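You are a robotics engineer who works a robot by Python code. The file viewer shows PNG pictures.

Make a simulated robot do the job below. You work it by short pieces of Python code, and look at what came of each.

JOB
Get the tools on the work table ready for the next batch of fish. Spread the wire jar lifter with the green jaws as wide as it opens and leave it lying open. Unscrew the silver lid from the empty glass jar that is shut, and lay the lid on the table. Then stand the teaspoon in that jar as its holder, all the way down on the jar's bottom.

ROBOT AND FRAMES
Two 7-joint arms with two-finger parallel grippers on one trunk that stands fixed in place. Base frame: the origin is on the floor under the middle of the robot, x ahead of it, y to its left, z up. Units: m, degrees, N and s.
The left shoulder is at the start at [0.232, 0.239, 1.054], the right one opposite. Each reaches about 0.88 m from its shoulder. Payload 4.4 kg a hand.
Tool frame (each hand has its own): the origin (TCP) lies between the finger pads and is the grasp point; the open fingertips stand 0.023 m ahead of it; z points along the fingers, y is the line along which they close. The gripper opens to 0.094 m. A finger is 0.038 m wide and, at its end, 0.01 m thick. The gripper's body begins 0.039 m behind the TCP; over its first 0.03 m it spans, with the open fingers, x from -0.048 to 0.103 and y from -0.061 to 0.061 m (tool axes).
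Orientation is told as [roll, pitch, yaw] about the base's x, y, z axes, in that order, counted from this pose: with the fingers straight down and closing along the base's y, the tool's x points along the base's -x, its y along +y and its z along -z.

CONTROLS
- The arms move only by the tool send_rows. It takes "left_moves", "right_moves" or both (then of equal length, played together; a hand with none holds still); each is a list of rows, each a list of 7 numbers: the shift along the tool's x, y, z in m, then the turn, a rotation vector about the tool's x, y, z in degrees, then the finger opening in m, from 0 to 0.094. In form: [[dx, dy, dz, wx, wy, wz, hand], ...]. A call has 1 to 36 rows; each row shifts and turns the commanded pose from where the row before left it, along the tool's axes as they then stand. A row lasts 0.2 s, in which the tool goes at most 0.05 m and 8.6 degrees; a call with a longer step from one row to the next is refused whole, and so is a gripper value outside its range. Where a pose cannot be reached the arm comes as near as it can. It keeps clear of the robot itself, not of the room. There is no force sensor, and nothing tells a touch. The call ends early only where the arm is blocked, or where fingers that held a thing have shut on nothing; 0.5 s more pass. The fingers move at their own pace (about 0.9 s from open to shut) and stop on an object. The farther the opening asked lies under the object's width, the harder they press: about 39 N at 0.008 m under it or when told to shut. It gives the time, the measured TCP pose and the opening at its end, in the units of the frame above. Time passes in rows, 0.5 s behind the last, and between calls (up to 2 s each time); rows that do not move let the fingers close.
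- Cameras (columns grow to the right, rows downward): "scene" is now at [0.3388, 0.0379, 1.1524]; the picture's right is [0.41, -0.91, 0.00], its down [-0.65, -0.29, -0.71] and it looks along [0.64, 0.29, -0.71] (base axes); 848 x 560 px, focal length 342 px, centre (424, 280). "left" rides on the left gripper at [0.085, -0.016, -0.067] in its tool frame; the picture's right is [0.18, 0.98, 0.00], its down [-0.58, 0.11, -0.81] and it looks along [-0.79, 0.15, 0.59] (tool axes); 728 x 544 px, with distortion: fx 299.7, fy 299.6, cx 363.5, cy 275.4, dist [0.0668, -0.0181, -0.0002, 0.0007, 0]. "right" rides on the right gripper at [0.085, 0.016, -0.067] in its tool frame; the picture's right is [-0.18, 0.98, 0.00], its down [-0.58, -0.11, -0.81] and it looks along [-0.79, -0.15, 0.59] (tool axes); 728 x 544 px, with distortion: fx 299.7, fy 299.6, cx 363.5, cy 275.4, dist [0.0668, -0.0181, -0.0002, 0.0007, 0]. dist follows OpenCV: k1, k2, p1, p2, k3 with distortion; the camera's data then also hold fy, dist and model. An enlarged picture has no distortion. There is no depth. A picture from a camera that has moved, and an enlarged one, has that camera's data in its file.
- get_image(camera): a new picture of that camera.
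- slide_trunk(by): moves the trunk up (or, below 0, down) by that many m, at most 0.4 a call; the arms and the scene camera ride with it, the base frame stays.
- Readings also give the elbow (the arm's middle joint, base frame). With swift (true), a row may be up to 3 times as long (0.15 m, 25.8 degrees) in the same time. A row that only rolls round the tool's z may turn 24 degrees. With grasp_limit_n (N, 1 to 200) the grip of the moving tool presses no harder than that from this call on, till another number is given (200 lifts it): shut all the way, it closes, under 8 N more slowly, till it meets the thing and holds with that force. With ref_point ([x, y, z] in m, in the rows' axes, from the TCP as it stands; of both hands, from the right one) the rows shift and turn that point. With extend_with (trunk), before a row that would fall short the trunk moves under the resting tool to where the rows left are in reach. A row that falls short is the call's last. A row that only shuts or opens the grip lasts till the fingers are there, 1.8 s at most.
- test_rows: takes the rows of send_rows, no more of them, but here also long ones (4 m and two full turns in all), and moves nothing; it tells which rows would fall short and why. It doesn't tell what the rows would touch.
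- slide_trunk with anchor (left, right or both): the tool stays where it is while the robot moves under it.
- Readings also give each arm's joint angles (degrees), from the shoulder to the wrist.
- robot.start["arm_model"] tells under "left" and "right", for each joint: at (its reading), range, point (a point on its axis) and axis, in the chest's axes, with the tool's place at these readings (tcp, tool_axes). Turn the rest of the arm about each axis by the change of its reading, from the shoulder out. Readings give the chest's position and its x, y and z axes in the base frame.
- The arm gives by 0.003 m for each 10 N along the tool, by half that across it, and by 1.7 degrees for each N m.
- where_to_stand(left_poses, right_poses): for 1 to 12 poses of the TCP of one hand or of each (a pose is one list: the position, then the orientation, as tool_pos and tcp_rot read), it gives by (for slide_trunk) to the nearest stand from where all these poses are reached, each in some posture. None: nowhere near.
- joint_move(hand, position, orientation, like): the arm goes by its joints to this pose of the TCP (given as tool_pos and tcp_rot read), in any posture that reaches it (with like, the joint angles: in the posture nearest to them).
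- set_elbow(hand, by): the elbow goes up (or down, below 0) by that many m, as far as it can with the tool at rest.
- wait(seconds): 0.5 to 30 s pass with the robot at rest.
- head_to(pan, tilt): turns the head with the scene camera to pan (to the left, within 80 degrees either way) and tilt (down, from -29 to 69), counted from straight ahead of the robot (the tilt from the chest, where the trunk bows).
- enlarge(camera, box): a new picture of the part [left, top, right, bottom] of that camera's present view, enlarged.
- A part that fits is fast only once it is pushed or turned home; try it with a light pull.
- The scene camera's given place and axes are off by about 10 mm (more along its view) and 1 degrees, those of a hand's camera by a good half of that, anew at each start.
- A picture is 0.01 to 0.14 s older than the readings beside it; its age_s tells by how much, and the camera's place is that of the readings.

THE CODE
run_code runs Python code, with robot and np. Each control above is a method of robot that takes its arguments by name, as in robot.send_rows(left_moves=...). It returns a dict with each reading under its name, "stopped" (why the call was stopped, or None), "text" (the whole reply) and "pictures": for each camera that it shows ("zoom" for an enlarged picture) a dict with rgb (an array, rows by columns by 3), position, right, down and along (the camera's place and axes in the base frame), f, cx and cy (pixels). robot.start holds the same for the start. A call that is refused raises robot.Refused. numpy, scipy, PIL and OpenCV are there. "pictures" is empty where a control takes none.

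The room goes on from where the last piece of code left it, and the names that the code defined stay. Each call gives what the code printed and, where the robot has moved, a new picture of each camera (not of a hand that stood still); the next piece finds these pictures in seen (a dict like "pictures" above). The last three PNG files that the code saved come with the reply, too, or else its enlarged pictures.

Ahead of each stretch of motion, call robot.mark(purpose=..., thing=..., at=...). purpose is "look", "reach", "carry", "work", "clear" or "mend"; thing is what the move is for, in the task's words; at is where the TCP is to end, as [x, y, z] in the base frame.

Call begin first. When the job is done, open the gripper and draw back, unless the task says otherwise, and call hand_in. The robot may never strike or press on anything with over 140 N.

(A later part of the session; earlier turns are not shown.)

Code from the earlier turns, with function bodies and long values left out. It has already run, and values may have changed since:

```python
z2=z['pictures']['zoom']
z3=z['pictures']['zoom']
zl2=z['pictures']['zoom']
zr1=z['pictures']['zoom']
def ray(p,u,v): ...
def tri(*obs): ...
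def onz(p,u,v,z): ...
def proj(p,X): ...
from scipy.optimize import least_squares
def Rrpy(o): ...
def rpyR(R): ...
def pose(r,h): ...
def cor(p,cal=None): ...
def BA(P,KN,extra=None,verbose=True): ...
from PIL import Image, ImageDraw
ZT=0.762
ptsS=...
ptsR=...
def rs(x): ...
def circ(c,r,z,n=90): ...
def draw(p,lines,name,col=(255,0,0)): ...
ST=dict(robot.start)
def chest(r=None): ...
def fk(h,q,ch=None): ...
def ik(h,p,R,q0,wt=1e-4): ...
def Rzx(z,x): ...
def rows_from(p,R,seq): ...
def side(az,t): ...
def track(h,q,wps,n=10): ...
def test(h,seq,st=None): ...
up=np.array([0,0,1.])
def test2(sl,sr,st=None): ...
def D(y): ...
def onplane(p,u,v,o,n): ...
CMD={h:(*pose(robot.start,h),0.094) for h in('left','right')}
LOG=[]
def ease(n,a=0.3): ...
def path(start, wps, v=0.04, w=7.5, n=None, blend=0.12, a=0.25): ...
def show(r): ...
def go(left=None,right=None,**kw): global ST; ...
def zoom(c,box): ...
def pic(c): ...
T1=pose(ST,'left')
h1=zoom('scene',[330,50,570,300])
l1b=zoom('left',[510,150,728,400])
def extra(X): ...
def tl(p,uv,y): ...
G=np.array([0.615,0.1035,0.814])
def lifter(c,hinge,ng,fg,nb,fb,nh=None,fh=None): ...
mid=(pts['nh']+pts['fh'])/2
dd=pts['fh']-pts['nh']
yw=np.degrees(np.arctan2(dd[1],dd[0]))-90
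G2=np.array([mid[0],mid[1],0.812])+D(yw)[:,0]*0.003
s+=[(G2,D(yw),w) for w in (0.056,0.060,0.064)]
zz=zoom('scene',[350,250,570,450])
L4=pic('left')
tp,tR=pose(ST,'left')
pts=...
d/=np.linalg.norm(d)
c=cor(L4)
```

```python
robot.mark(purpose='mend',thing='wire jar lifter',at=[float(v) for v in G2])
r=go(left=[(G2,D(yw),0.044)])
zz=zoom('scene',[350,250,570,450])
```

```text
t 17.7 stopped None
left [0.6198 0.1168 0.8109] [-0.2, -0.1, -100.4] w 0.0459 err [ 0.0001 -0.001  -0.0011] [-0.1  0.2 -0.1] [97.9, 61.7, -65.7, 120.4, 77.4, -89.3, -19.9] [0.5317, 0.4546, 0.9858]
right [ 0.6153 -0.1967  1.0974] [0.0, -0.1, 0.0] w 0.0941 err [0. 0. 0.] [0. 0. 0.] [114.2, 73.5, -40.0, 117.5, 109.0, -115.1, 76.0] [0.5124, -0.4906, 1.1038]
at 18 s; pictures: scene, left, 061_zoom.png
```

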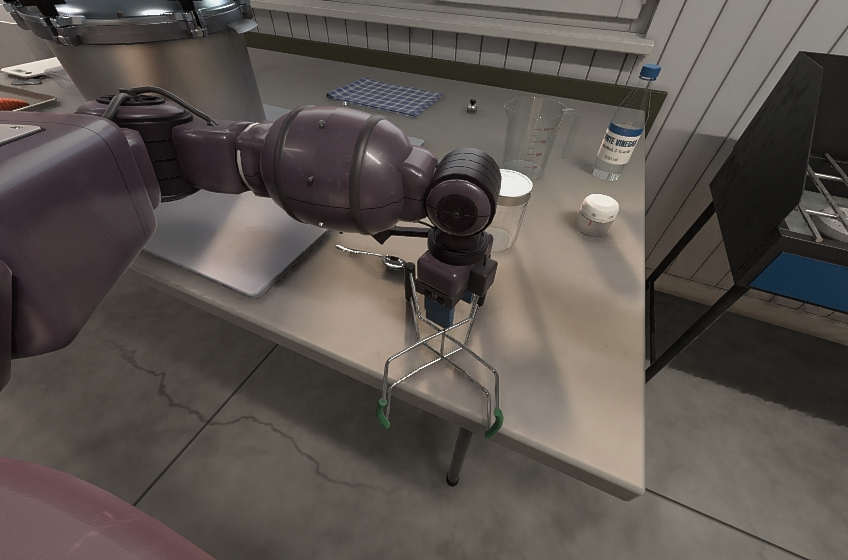

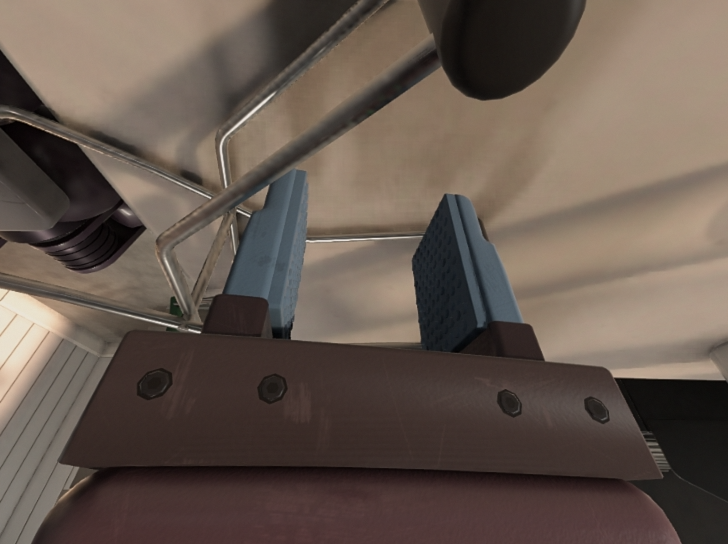

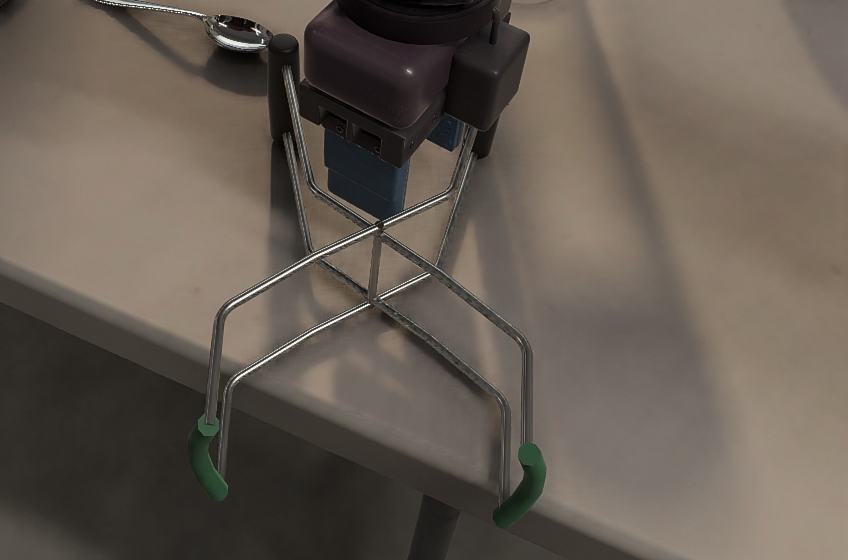

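```python
zz=zoom('scene',[350,250,570,450])
l5=zoom('left',[130,110,350,340])
L5=pic('left');Image.fromarray(L5['rgb']).save('L5.png');Image.fromarray(l5['rgb']).save('l5z.png');Image.fromarray(zz['rgb']).save('zz.png')
lifter(zz,(379,228),(208,426),(530,454),(221,312),(526,342),(283,42))
tp,tR=pose(ST,'left');c=cor(zz);cl=cor(L5)
pts={n:onz(c,*uv,z) for n,uv,z in [('hinge',(379,228),.8283),('nh',(283,42),.8335),('nbend',(314,189),.8238),('fbend',(450,192),.8294),('fwire',(472,128),.8294)]}
d=pts['fwire']-pts['fbend'];d/=np.linalg.norm(d);pts['fh']=pts['fbend']+d*0.085
for n,p in pts.items(): print(n,p,tR.T@(p-tp))
print(tri((c,314,189),(cl,163,243)),tri((c,311,253),(cl,220,136)),tri((c,379,228),(cl,192,326)))
print(onz(c,484,151,ZT+.003))
```

```text
hinge [0.5555 0.103  0.8273] greens [0.4482 0.1254 0.8294] [0.487  0.0178 0.8298] gap 0.1144 bend gap 0.1197 angle -297.1 -255.9 axis 19.7 r 0.1097 0.1095
near handle [0.6362 0.188  0.8322]
hinge [0.5549 0.1028 0.8283] [-0.0255 -0.0614 -0.0171]
nh [0.6349 0.1874 0.8335] [ 0.0721  0.0021 -0.0227]
nbend [0.5651 0.1378 0.8238] [ 0.0108 -0.0576 -0.0127]
fbend [0.585  0.0818 0.8294] [-0.0408 -0.0279 -0.0183]
fwire [0.6247 0.0849 0.8294] [-0.0305  0.0106 -0.0185]
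fh [0.6698 0.0884 0.8294] [-0.0189  0.0542 -0.0187]
(array([0.5663, 0.1387, 0.8217]), [0.0003, 0.0003]) (array([0.5666, 0.1394, 0.7709]), [0.0, 0.0]) (array([0.5575, 0.1025, 0.8264]), [0.0014, 0.0014])
[0.6697 0.0842 0.765 ]
at 18 s; pictures: L5.png, l5z.png, zz.png
```

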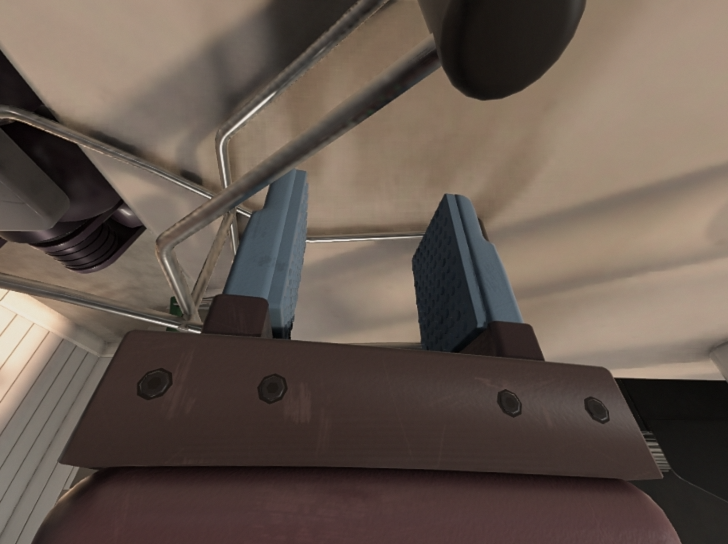

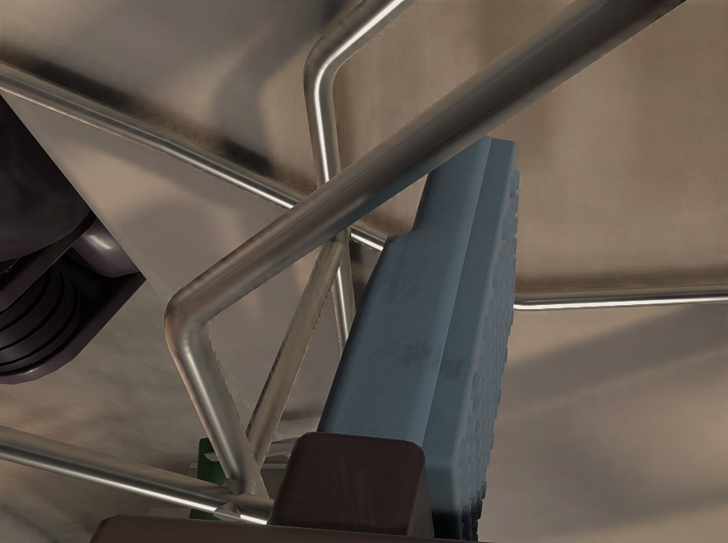

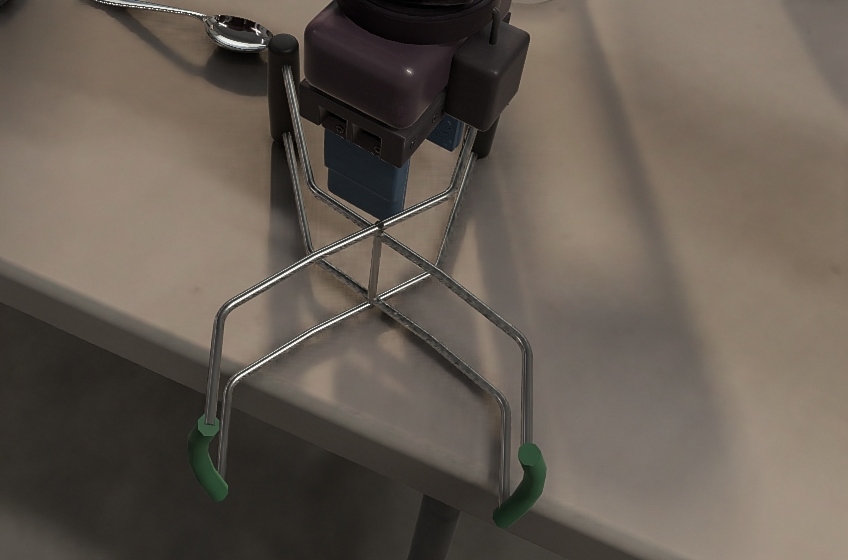

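```python
A=np.array([0.635,0.1877,0.815]);RA=D(-145)
s=path(CMD['left'],[(G2+up*.062,D(yw),.044),(A+up*.06,RA,.044),(A,RA,.044)],v=0.02,blend=0.06,a=.15)
print(len(s));print(np.array([[*p,rpyR(R)[2]] for p,R,w in s]))
robot.mark(purpose='mend',thing='wire jar lifter',at=[float(v) for v in A])
r=go(left=s)
zz=zoom('scene',[330,230,550,450])
```

```text
15
[[   0.6197    0.1178    0.8162 -100.2899]
 [   0.6197    0.1178    0.8288 -100.2899]
 [   0.6197    0.1178    0.8477 -100.2899]
 [   0.6199    0.1185    0.8654 -100.7234]
 [   0.6213    0.1247    0.8738 -104.6983]
 [   0.6236    0.1356    0.8743 -111.6507]
 [   0.626     0.1466    0.8744 -118.7302]
 [   0.6285    0.1577    0.8746 -125.8097]
 [   0.6309    0.1688    0.8747 -132.8892]
 [   0.6333    0.1798    0.8748 -139.9247]
 [   0.6348    0.1866    0.8677 -144.3259]
 [   0.635     0.1877    0.8507 -145.    ]
 [   0.635     0.1877    0.8318 -145.    ]
 [   0.635     0.1877    0.8192 -145.    ]
 [   0.635     0.1877    0.815  -145.    ]]
t 21.0 stopped None
left [0.6355 0.1886 0.8158] [0.0, -0.1, -144.9] w 0.0432 err [0.0005 0.0009 0.0008] [-0.1  0.1  0.1] [96.1, 72.3, -64.7, 120.8, 80.1, -85.3, -73.6] [0.4995, 0.504, 1.0111]
right [ 0.6152 -0.1967  1.0976] [0.0, -0.1, 0.0] w 0.0941 err [-0.0001  0.      0.0002] [0. 0. 0.] [114.6, 73.6, -39.8, 117.5, 109.1, -115.3, 76.1] [0.5122, -0.4858, 1.1023]
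at 21 s; pictures: scene, left, 067_zoom.png
```

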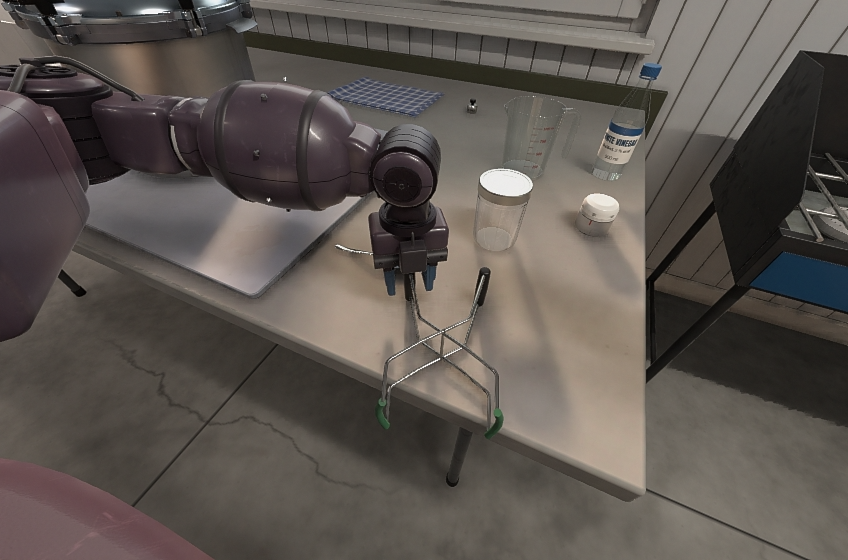

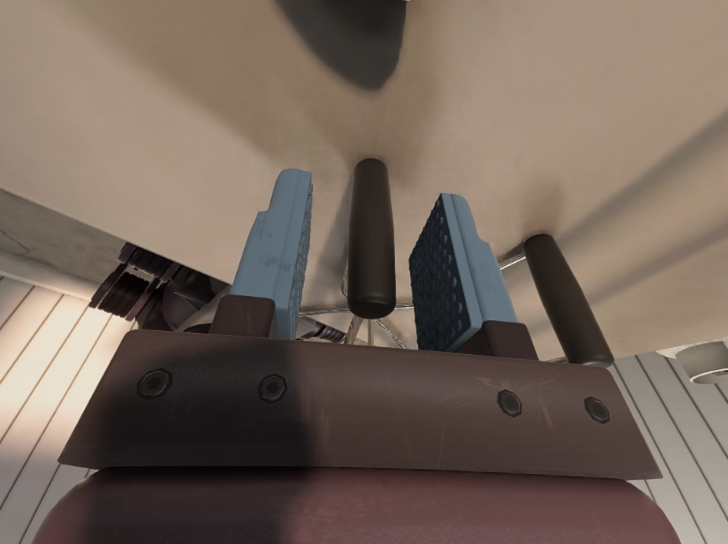

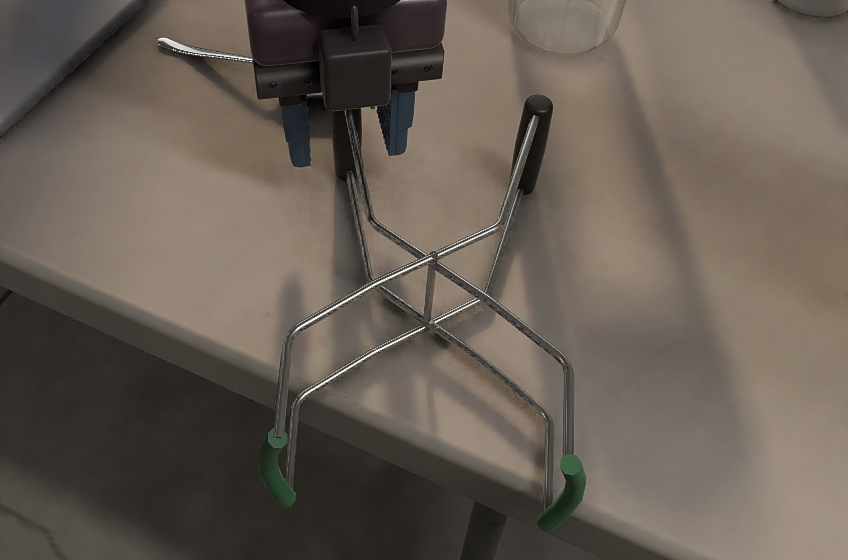

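```python
A=A+RA[:,1]*0.0015
A2=np.array([0.560,0.150,0.815]);RA2=D(-67)
robot.mark(purpose='mend',thing='wire jar lifter',at=[float(v) for v in A2])
r=go(left=[(A,RA,.03),(A,RA,0.0)],grasp_limit_n=25)
if 0.010<r['left_width']<0.02:
    s=[(A+up*.004,RA,0)]+path((A+up*.004,RA,0),[(A2+up*.004,RA2,0)],w=7)+[(A2,RA2,0)]
    r=go(left=s)
zz=zoom('scene',[390,230,630,420])
```

```text
t 22.7 stopped None
left [0.6369 0.1861 0.8157] [0.1, -0.1, -144.9] w 0.0163 err [ 0.001  -0.0004  0.0007] [-0.1  0.   0.1] [96.2, 72.0, -64.7, 120.6, 80.1, -85.3, -73.5] [0.4983, 0.5017, 1.0122]
right [ 0.6153 -0.1967  1.0974] [0.0, -0.1, 0.0] w 0.0941 err [0. 0. 0.] [0. 0. 0.] [114.6, 73.6, -39.8, 117.5, 109.1, -115.3, 76.1] [0.5122, -0.4858, 1.1023]
t 26.4 stopped None
left [0.5582 0.1483 0.816 ] [0.4, -0.3, -67.0] w 0.0168 err [-0.0018 -0.0017  0.001 ] [-0.1 -0.5  0. ] [91.1, 67.6, -60.9, 133.1, 75.4, -91.0, 18.5] [0.5011, 0.491, 0.9759]
right [ 0.6151 -0.1967  1.0975] [0.0, -0.1, 0.0] w 0.0941 err [-0.0002  0.      0.0001] [0. 0. 0.] [114.4, 73.5, -39.9, 117.5, 109.0, -115.2, 76.0] [0.5092, -0.4884, 1.1043]
at 26 s; pictures: scene, left, 071_zoom.png
```

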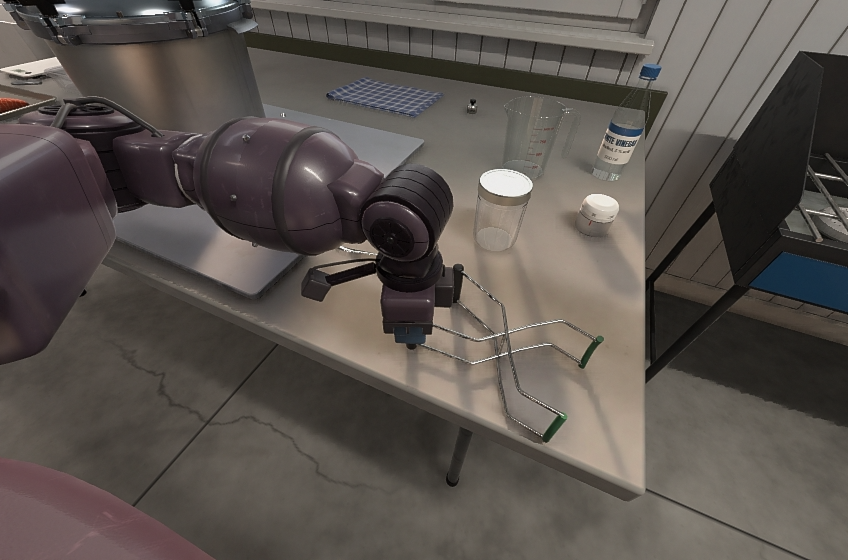

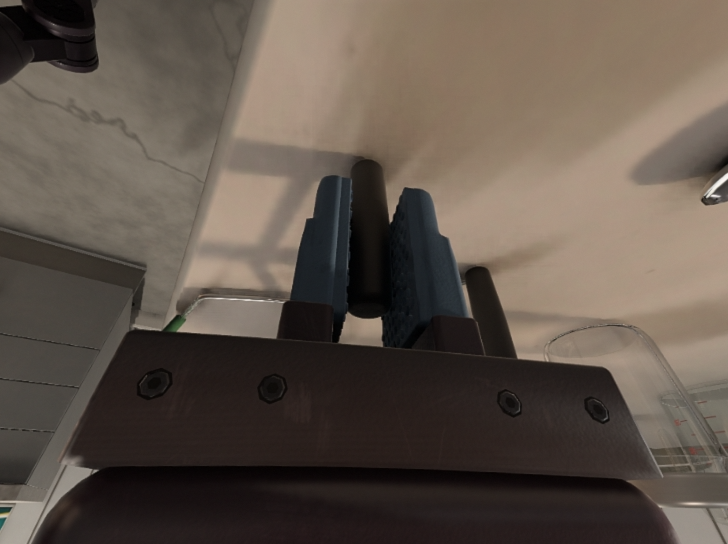

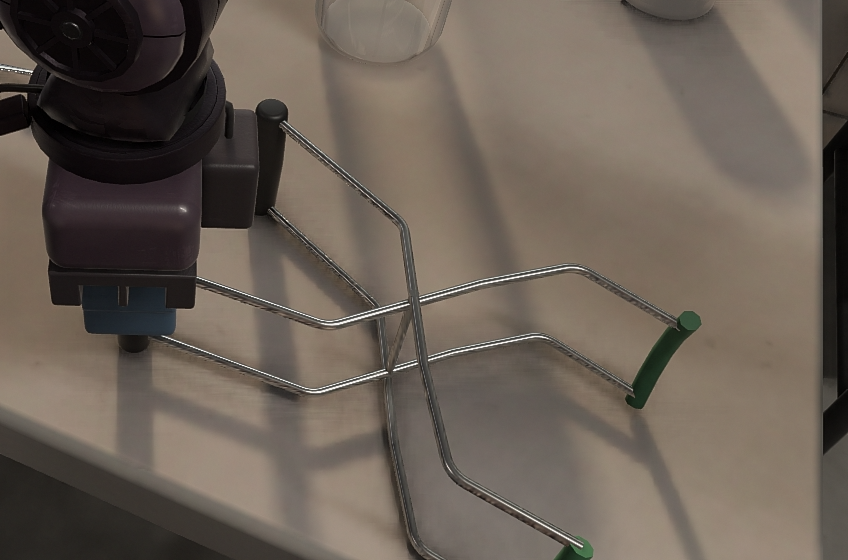

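```python
lifter(zz,(413,301),(580,548),(688,321),(452,474),(577,268),None,(272,110))
A3=np.array([0.572,0.148,0.815]);RA3=D(-43)
robot.mark(purpose='mend',thing='wire jar lifter',at=[float(v) for v in A3])
r=go(left=path(CMD['left'],[((A2+A3)/2+up*.004,D(-55),0),(A3,RA3,0)],w=5))
zz=zoom('scene',[390,230,630,430])
```

```text
hinge [0.5865 0.0354 0.8273] greens [ 0.5108 -0.0414  0.8294] [ 0.6219 -0.0662  0.8298] gap 0.1138 bend gap 0.1184 angle 63.8 104.3 axis -102.7 r 0.1079 0.1077
far handle [0.6613 0.1246 0.8322]
t 28.1 stopped None
left [0.5731 0.1471 0.8164] [0.1, -0.1, -43.0] w 0.0167 err [ 0.0011 -0.0009  0.0014] [ 0.  -0.1  0. ] [90.9, 66.7, -59.6, 130.5, 75.9, -91.9, 40.4] [0.504, 0.4877, 0.9761]
right [ 0.6153 -0.1969  1.0972] [0.0, -0.1, 0.0] w 0.0941 err [ 0.     -0.0002 -0.0002] [0. 0. 0.] [114.4, 73.6, -39.9, 117.5, 109.1, -115.2, 76.1] [0.5141, -0.4882, 1.1034]
at 28 s; pictures: scene, left, 074_zoom.png
```

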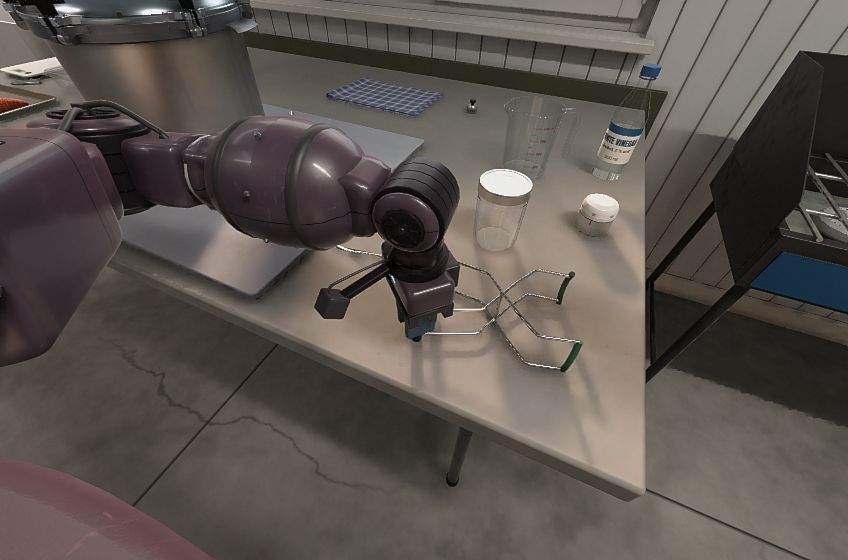

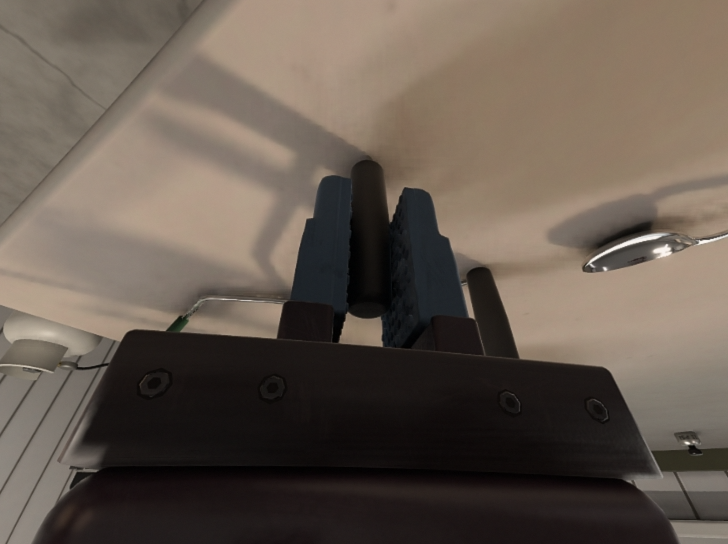

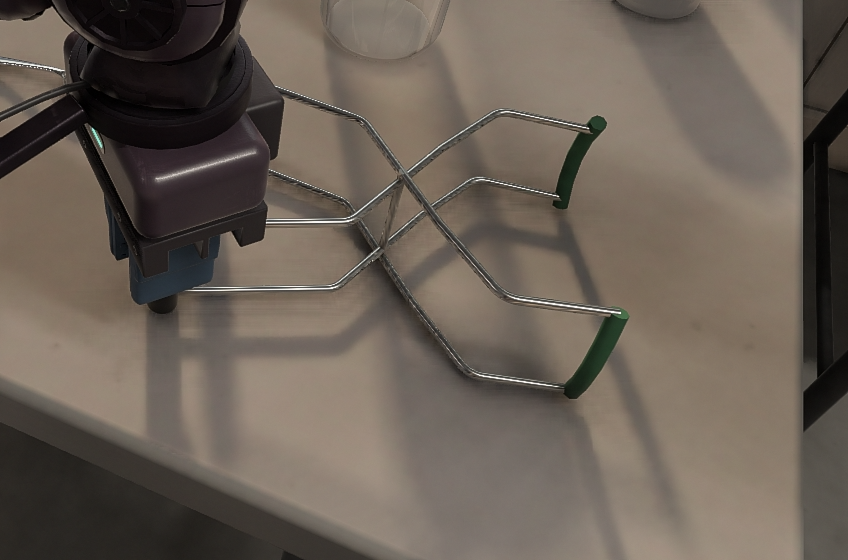

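```python
lifter(zz,(403,173),(619,315),(597,122),(506,297),(500,112))
L6=pic('left');l6=zoom('left',[560,200,728,320]);T6=pose(ST,'left')
c=cor(zz);Hh=onz(c,403,173,.8273);hA=T6[0][:2]
fb=onz(c,362,119,.8294);fw=onz(c,280,90,.8294);d=fw-fb;d/=np.linalg.norm(d);hB=(fb+d*.085)[:2]
print(Hh,hA,hB,np.linalg.norm(hA-hB),onz(cor(L6),479,273,.764),onz(cor(L6),367,168,.764))
mid=(hA+hB)/2;dd=hB-hA;yw=np.degrees(np.arctan2(dd[1],dd[0]))-90
G3=np.array([*mid,0.812])+D(yw)[:,0]*0.006;print(G3,yw)
robot.mark(purpose='reach',thing='wire jar lifter',at=[float(v) for v in G3])
s=[(A3,RA3,.04)]+path((A3,RA3,.04),[(A3+up*.06,RA3,.04),(G3+up*.062,D(yw),.04),(G3,D(yw),.04)],v=0.02,blend=0.06,a=.15)
r=go(left=s)
zz=zoom('scene',[390,230,630,430])
```

```text
hinge [0.6476 0.0569 0.8273] greens [ 0.607  -0.0456  0.8294] [ 0.7201 -0.0213  0.8298] gap 0.1157 bend gap 0.1181 angle 64.5 103.9 axis -79.4 r 0.1103 0.1066
[0.6476 0.0569 0.8273] [0.5731 0.1471] [0.6761 0.1697] 0.10546153640026226 [0.6699 0.1694 0.764 ] [0.5676 0.1497 0.764 ]
[0.6233 0.1643 0.812 ] -77.6316147894854
t 31.7 stopped None
left [0.6232 0.1631 0.8106] [-0.2, -0.2, -77.6] w 0.0396 err [-0.0001 -0.0012 -0.0014] [-0.2  0.2  0. ] [91.8, 67.5, -59.6, 122.0, 77.3, -89.9, -2.8] [0.5054, 0.4899, 0.9808]
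right [ 0.6152 -0.1967  1.0976] [0.0, -0.1, 0.0] w 0.0941 err [-0.0001  0.      0.0002] [0. 0. 0.] [114.4, 73.5, -39.9, 117.5, 109.0, -115.2, 76.0] [0.5124, -0.4903, 1.1025]
at 32 s; pictures: scene, left, 077_zoom.png, 079_zoom.png
```

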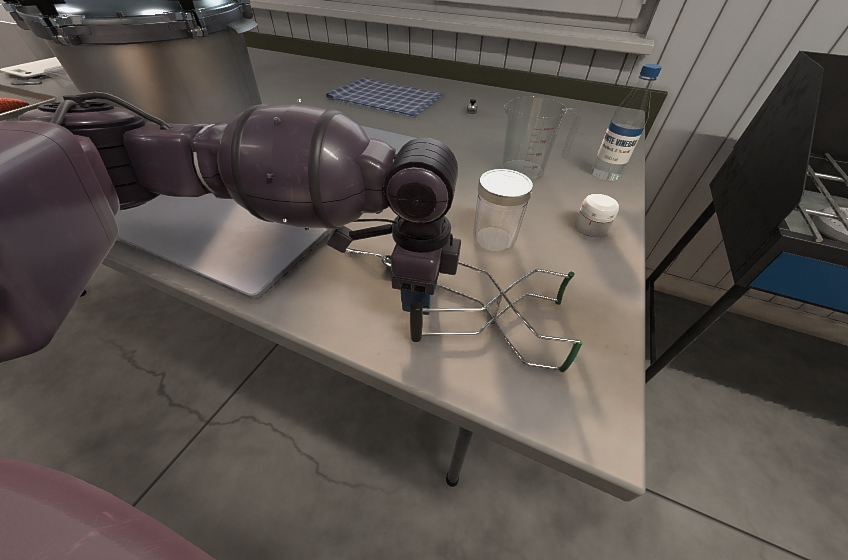

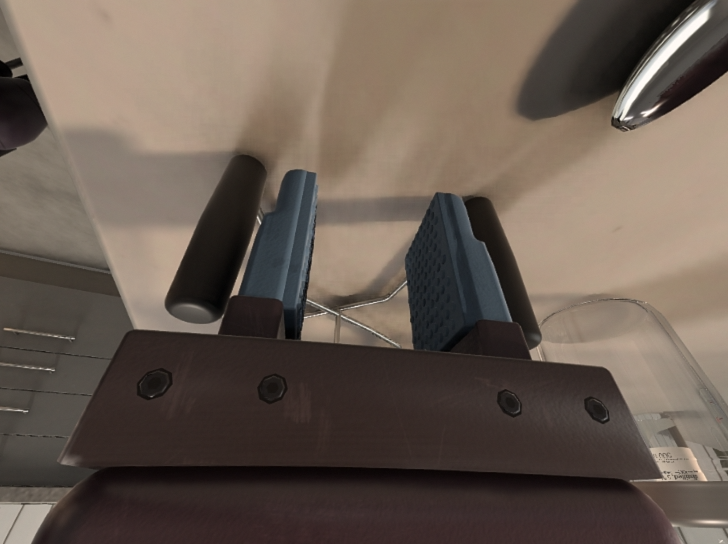

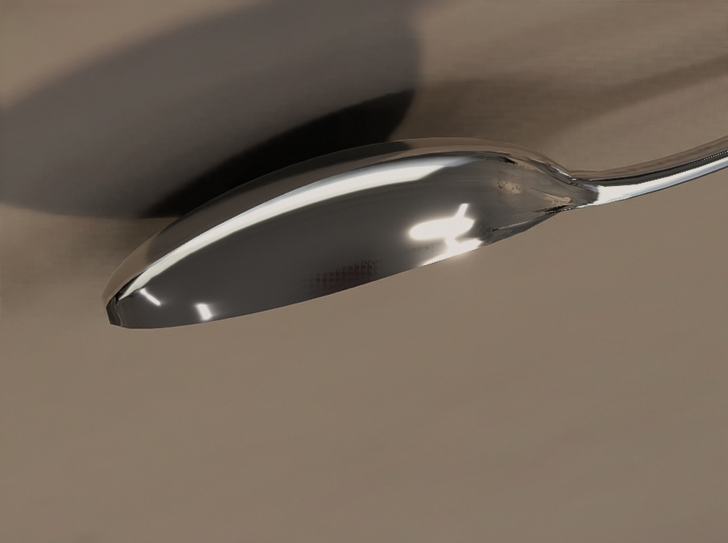

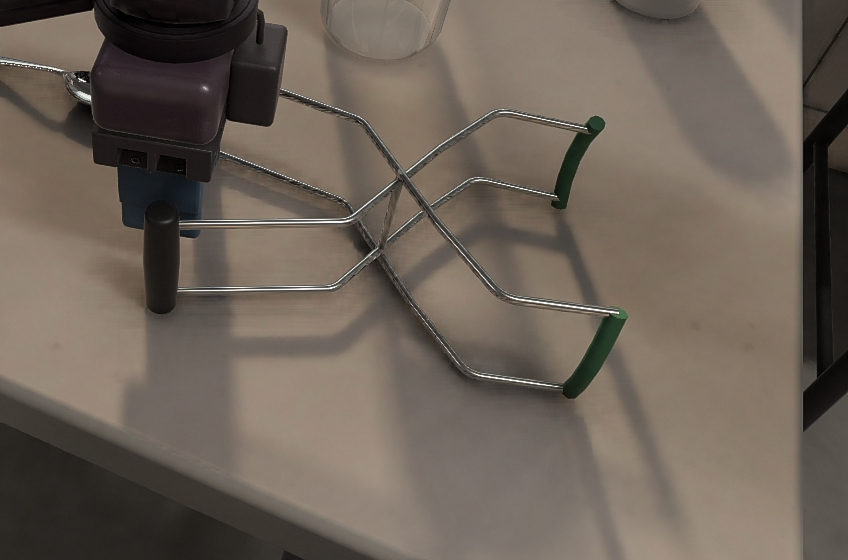

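```python
L7=pic('left');T7=pose(ST,'left');tp,tR=T7;cl=cor(L7);c=cor(zz)
Xn,e=tri((c,162,211),(cl,191,312));print(Xn,e,tR.T@(Xn-tp))
for n,uv,z in [('near top',(191,312),.834),('near bot',(249,164),.764),('far bot',(477,205),.764),('far top',(522,342),.834),('hinge bot',(338,314),.771)]:
    print(n,tR.T@(onz(cl,*uv,z)-tp))
print(tri((cor(z3),667,350),(cl,621,127),(cor(l6),113,315),(cor(zl2),120,265)),tri((cor(z3),472,290),(cor(l6),590,192),(cor(zl2),290,296)))
```

```text
[0.5737 0.148  0.832 ] [0.0006, 0.0006] [-0.0042 -0.0516 -0.0212]
near top [ 0.0007 -0.0501 -0.0232]
near bot [-0.     -0.0505  0.0468]
far bot [-0.0019  0.0519  0.0464]
far top [ 0.0016  0.0491 -0.0236]
hinge bot [-0.1073 -0.0007  0.04  ]
(array([0.6921, 0.2215, 0.7698]), [0.0021, 0.0006, 0.0014, 0.0007]) (array([0.6912, 0.2679, 0.7716]), [0.001, 0.0015, 0.0015])
at 32 s; pictures: none, as the robot has not moved
```

```python
G4=G3+D(yw)[:,0]*0.004
robot.mark(purpose='work',thing='wire jar lifter',at=[float(v) for v in G4])
r=go(left=[(G4,D(yw),w) for w in (0.052,0.057,0.0605,0.064,0.0675,0.0675)],grasp_limit_n=10)
zz=zoom('scene',[390,230,630,430])
```

```text
t 38.2 stopped None
left [0.623  0.1681 0.8119] [-0.2, -0.2, -77.6] w 0.063 err [ 0.0005 -0.0001 -0.0001] [-0.2  0.2  0. ] [91.5, 68.0, -59.4, 122.2, 77.3, -89.6, -3.2] [0.4987, 0.494, 0.9824]
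right [ 0.6153 -0.1967  1.0974] [0.0, -0.1, 0.0] w 0.0941 err [0. 0. 0.] [0. 0. 0.] [114.3, 73.5, -39.9, 117.5, 109.0, -115.2, 76.0] [0.5124, -0.4903, 1.1025]
at 38 s; pictures: scene, left, 083_zoom.png
```

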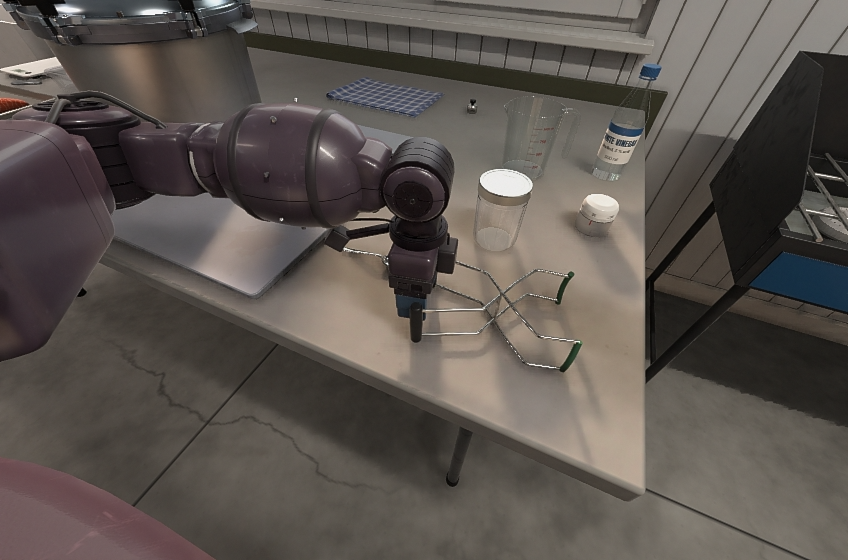

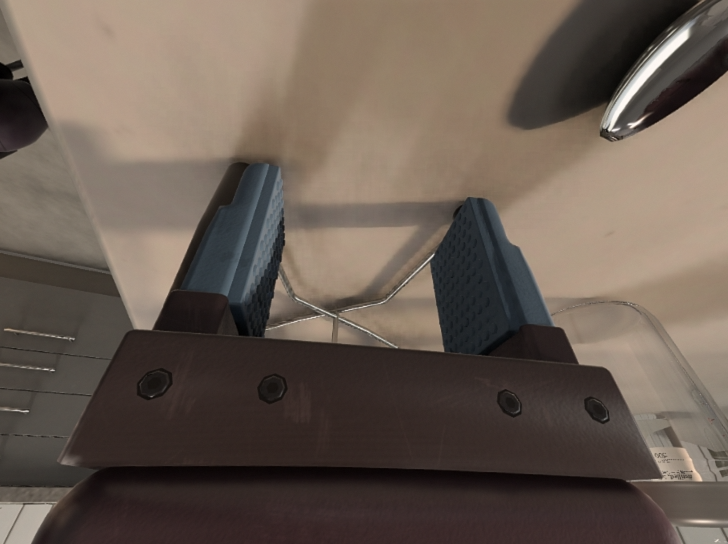

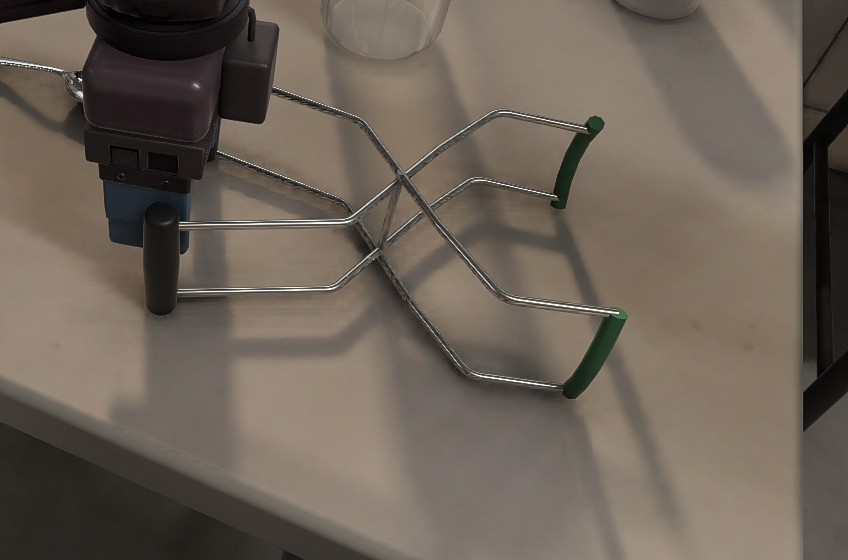

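```python
T8=pose(ST,'left');h2=zoom('scene',[320,130,470,290]);Q8=list(ST['left_joint angles']);CH8=chest()
print([ (i,list(l['pictures'])) for i,l in enumerate(LOG)])
def boxlines(c,ax,lo,hi):
    import itertools
    C={k:c+ax@np.where(k,hi,lo) for k in itertools.product((0,1),repeat=3)}
    return [[C[a],C[b]] for a in C for b in C if a<b and sum(abs(np.array(a)-b))==1]
camax=np.array([[0.18,0.98,0],[-0.58,0.11,-0.81],[-0.79,0.15,0.59]]).T
def handlines(T,q,ch):
    tp,tR=T
    L=[[tp+tR@p for p in l] for l in boxlines(np.array([.085,-.016,-.067]),camax,[-.01,-.01,-.022],[.01,.01,-.002])]
    a,B,pts=fk('left',q,ch);wr=pts[5]+tp-a;fa=pts[4]-pts[5];n=np.cross(fa,tR[:,2]);n/=np.linalg.norm(n);u=tR[:,2];v=np.cross(n,u)
    t=np.linspace(0,2*np.pi,40)[:,None]
    for s_,r_ in[(-.05,.02),(-.035,.036),(.035,.036),(.05,.02)]: L.append(wr+n*s_+r_*(u*np.cos(t)+v*np.sin(t)))
    return L
draw(cor(h2),handlines(T8,Q8,CH8),'a.png',(0,255,0));draw(cor(h1),handlines(T1,LOG[0]['left_joint angles'],chest(LOG[0])),'b.png',(0,255,0))
```

```text
[(0, []), (1, []), (2, []), (3, []), (4, []), (5, []), (6, []), (7, []), (8, []), (9, []), (10, []), (11, []), (12, [])]
at 38 s; pictures: a.png, b.png
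```

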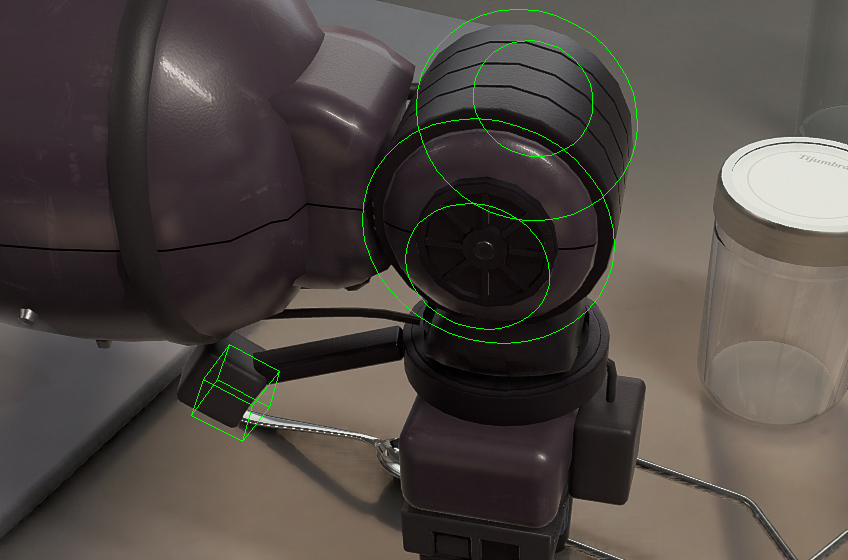

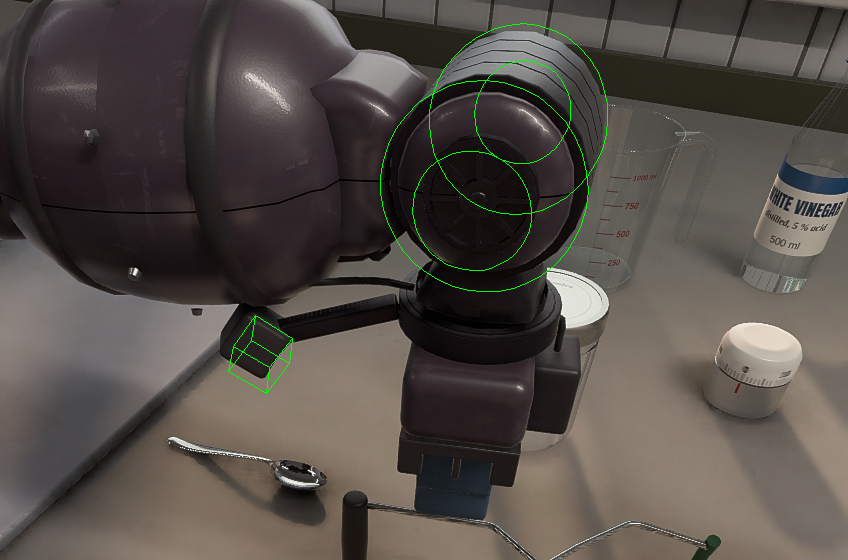

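```python
ptsL=[(492,471),(500,452),(530,428),(580,405),(650,385),(720,372),(520,487),(580,489),(650,483),(720,474)]
def lidfit(views,x0=[.825,.111,.882,.0415]):
    vs=[(cor(p),pts_) for p,pts_ in views]
    def rs(x):
        r=[]
        for c,pp in vs:
            C=proj(c,circ(x,x[3],x[2],1440))
            for u,v in pp:
                dd=np.linalg.norm(C-[u,v],axis=1);i=dd.argmin();t=C[(i+2)%1439]-C[(i-2)%1439];t/=np.linalg.norm(t)
                r.append((t[0]*(v-C[i,1])-t[1]*(u-C[i,0]))/c['f']*1000)
        return r
    s=least_squares(rs,x0,diff_step=1e-4);print(s.x,np.round(s.fun,1));return s.x
J=lidfit([(z2,ptsS),(zr1,ptsR),(l1b,ptsL)])
L=[circ(J,J[3],J[2]),circ(J,J[3]+.0015,J[2]-.017),circ(J,.039,ZT+.01),circ(J,.034,ZT)]
draw(cor(l1b),L,'a.png');draw(cor(z2),L,'b.png')
JC=J[:2].copy()
RS=side(85,4);GS=np.array([*JC,0.820])-RS[:,2]*.011
pre=GS-RS[:,2]*.08+up*.03
sr=path(CMD['right'],[(pre+[-.02,-.05,.07],RS,.094),(pre,RS,.094)])
sl=[(G4,D(yw),.05)]*2+path((G4,D(yw),.05),[(G4+up*.09,D(yw),.05),([.70,.15,.945],D(-125),.094),([*JC,.935],D(-210),.094)],v=.03,blend=.06,a=.15)
print(len(sr),len(sl));print(test2(sl,sr))
print(test2(sl[-12:]+[([*JC,.889],D(-210),.094)]+[([*JC,0.889],D(y),.086) for y in range(-190,141,30)],[sr[-1],(GS,RS,.094)]))
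print(np.array([[*p,rpyR(R)[2],w] for p,R,w in sl]))
```

```text
[0.8286 0.1126 0.8798 0.0427] [-5.6 -1.3  0.   0.5  1.5  1.5  0.6  0.6 -0.6 -2.  -3.  -4.2 -5.2 -6.5 -5.9 -4.6 -2.2 -3.  -3.3 -3.7  1.3  5.1  4.3  2.3  0.2 -2.4  2.8  0.6  5.1
  7.3  4.9  0.3  3.3  0.1 -1.1  1.5]
25 27
every row is in reach
every row is in reach
[[   0.6225    0.1682    0.812   -77.6316    0.05  ]
 [   0.6225    0.1682    0.812   -77.6316    0.05  ]
 [   0.6225    0.1682    0.8159  -77.6316    0.05  ]
 [   0.6225    0.1682    0.8275  -77.6316    0.05  ]
 [   0.6225    0.1682    0.847   -77.6316    0.05  ]
 [   0.6229    0.1681    0.8733  -77.8907    0.05  ]
 [   0.627     0.1671    0.8947  -80.3874    0.094 ]
 [   0.6352    0.1652    0.9083  -85.4183    0.094 ]
 [   0.6468    0.1625    0.9155  -92.5136    0.094 ]
 [   0.6587    0.1597    0.9221  -99.7959    0.094 ]
 [   0.6707    0.1569    0.9287 -107.0781    0.094 ]
 [   0.6826    0.1541    0.9353 -114.3603    0.094 ]
 [   0.6944    0.1512    0.9407 -121.6425    0.094 ]
 [   0.7058    0.1482    0.9435 -128.9247    0.094 ]
 [   0.717     0.1451    0.9437 -136.2069    0.094 ]
 [   0.728     0.1419    0.9428 -143.4891    0.094 ]
 [   0.739     0.1387    0.942  -150.7713    0.094 ]
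 [   0.75      0.1355    0.9411 -158.0536    0.094 ]
 [   0.761     0.1323    0.9403 -165.3358    0.094 ]
 [   0.772     0.1291    0.9394 -172.618     0.094 ]
 [   0.7831    0.1258    0.9385 -179.9002    0.094 ]
 [   0.7941    0.1226    0.9377  172.8176    0.094 ]
 [   0.8051    0.1194    0.9368  165.5354    0.094 ]
 [   0.8154    0.1165    0.936   158.7387    0.094 ]
 [   0.8227    0.1143    0.9355  153.8838    0.094 ]
 [   0.8271    0.113     0.9351  150.971     0.094 ]
 [   0.8286    0.1126    0.935   150.        0.094 ]]
at 38 s; pictures: scene, a.png, b.png
```

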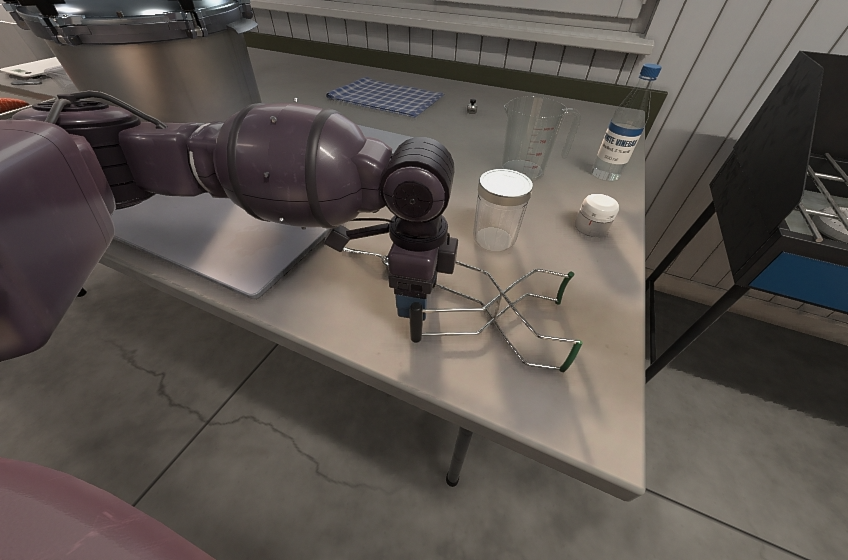

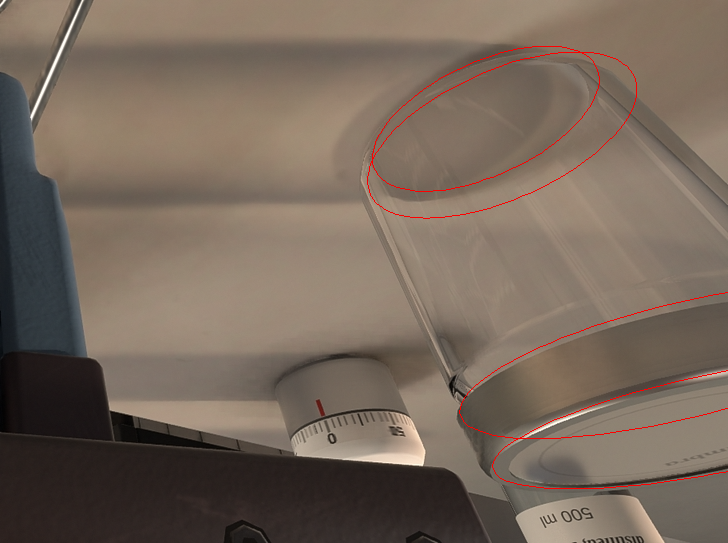

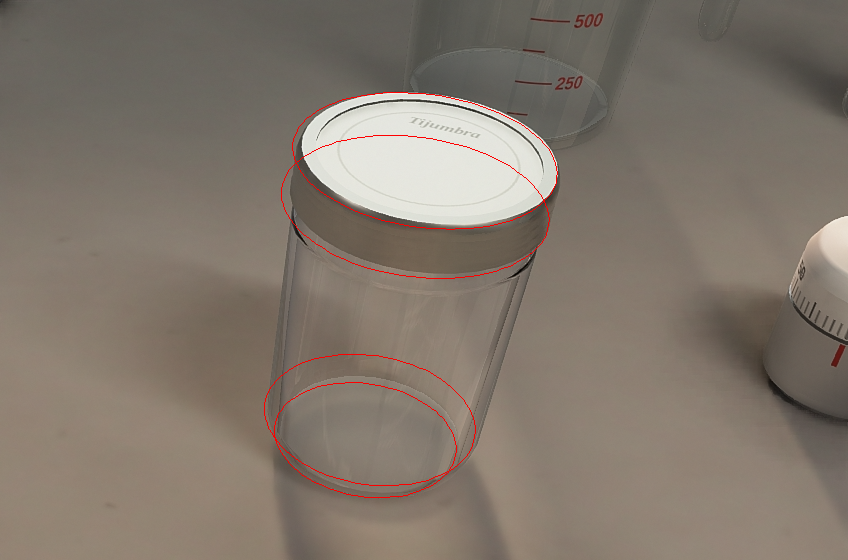

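```python
JC=np.array([0.827,0.111])
GS=np.array([*JC,0.820])-RS[:,2]*.011
pre=GS-RS[:,2]*.08+up*.035
sl=[(G4,D(yw),.05)]+path((G4,D(yw),.05),[(G4+up*.09,D(yw),.05),([.70,.15,.945],D(-125),.094),([*JC,.935],D(-210),.094)],v=.03,blend=.06,a=.15)
sr=path(CMD['right'],[(pre+[-.02,-.05,.07],RS,.094),(pre,RS,.094)],n=len(sl)-1)
robot.mark(purpose='clear',thing='wire jar lifter',at=[float(v) for v in G4])
r=go(left=sl[:1])
robot.mark(purpose='reach',thing='glass jar and its silver lid',at=[*map(float,JC),0.889])
r=go(left=sl[1:],right=sr,grasp_limit_n=200)
print(r['text'])
```

```text
t 39.4 stopped None
left [0.623  0.1681 0.8119] [-0.2, -0.2, -77.6] w 0.0513 err [ 0.0005 -0.0001 -0.0001] [-0.2  0.2  0. ] [91.5, 68.1, -59.4, 122.2, 77.4, -89.6, -3.2] [0.4987, 0.494, 0.9824]
right [ 0.6153 -0.1967  1.0974] [0.0, -0.1, 0.0] w 0.0941 err [0. 0. 0.] [0. 0. 0.] [114.3, 73.5, -39.9, 117.5, 109.0, -115.2, 76.0] [0.5124, -0.4903, 1.1025]
t 44.9 stopped None
left [0.8269 0.11   0.9349] [-0.1, 0.2, 149.8] w 0.0934 err [-0.0001 -0.001  -0.0001] [-0.  -0.2 -0.2] [114.6, 49.5, -60.2, 76.7, 83.4, -99.7, -158.4] [0.5923, 0.3588, 1.0412]
right [0.8196 0.0205 0.8615] [-1.8, 86.1, -96.6] w 0.0941 err [ 0.0005 -0.0001  0.0002] [0.1 0.1 0.2] [87.0, 40.8, -45.2, 75.1, 139.7, -41.7, 98.3] [0.5408, -0.3576, 0.8717]
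time_s: 44.9
left_tool_pos: [0.8269, 0.11, 0.9349]
left_tcp_rot: [-0.1, 0.2, 149.8]
left_width: 0.0934
left_joint angles: [114.6, 49.5, -60.2, 76.7, 83.4, -99.7, -158.4]
left_elbow: [0.5923, 0.3588, 1.0412]
right_tool_pos: [0.8196, 0.0205, 0.8615]
right_tcp_rot: [-1.8, 86.1, -96.6]
right_width: 0.0941
right_joint angles: [87.0, 40.8, -45.2, 75.1, 139.7, -41.7, 98.3]
right_elbow: [0.5408, -0.3576, 0.8717]
left joints allow a turn about the tool's z of: [10.0, -330.0]
right joints allow a turn about the tool's z of: [80.0, -280.0]
trunk travel left (down, up): [-0.073, 0.316]
chest position: [0.1874, 0.0002, 1.0635]
chest axes: [[0.7967, 0.0, -0.6044], [0.0, 1.0, 0.0], [0.6044, 0.0, 0.7967]]
head pan, tilt: [24.4, 45.1]
at 45 s; pictures: scene, right, left
```

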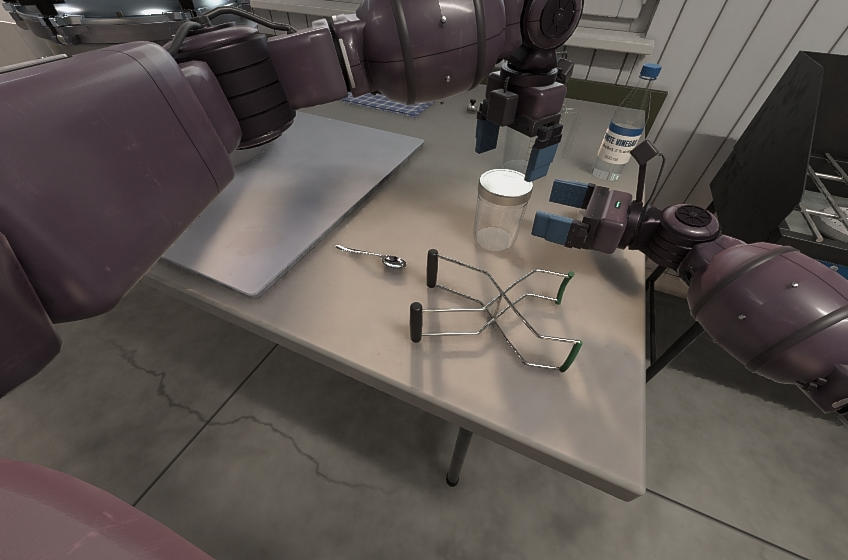

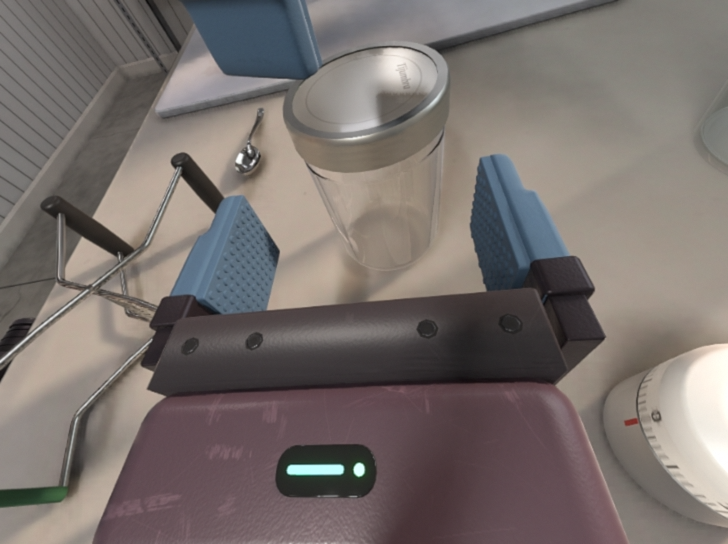

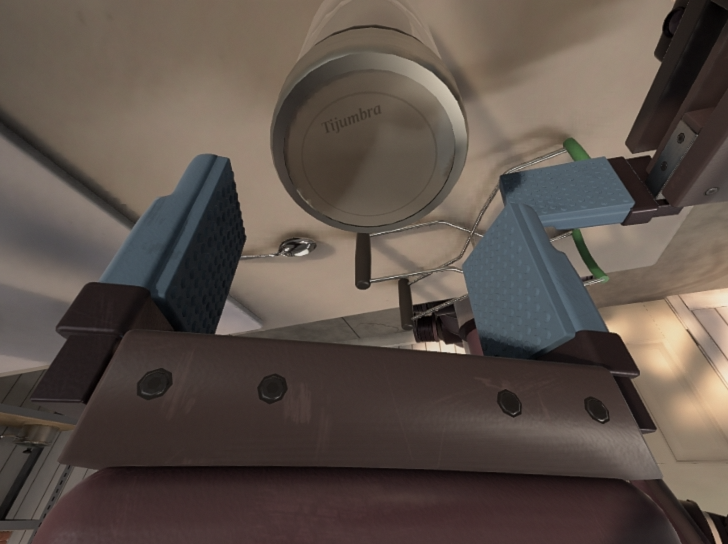

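```python
L9=pic('left');R9=pic('right');S9=pic('scene');TL9=pose(ST,'left');TR9=pose(ST,'right')
l9=zoom('left',[240,10,500,240]);r9=zoom('right',[220,30,480,280]);s9=zoom('scene',[400,140,640,380])
```

```text
at 45 s; pictures: 095_zoom.png, 096_zoom.png, 097_zoom.png
```

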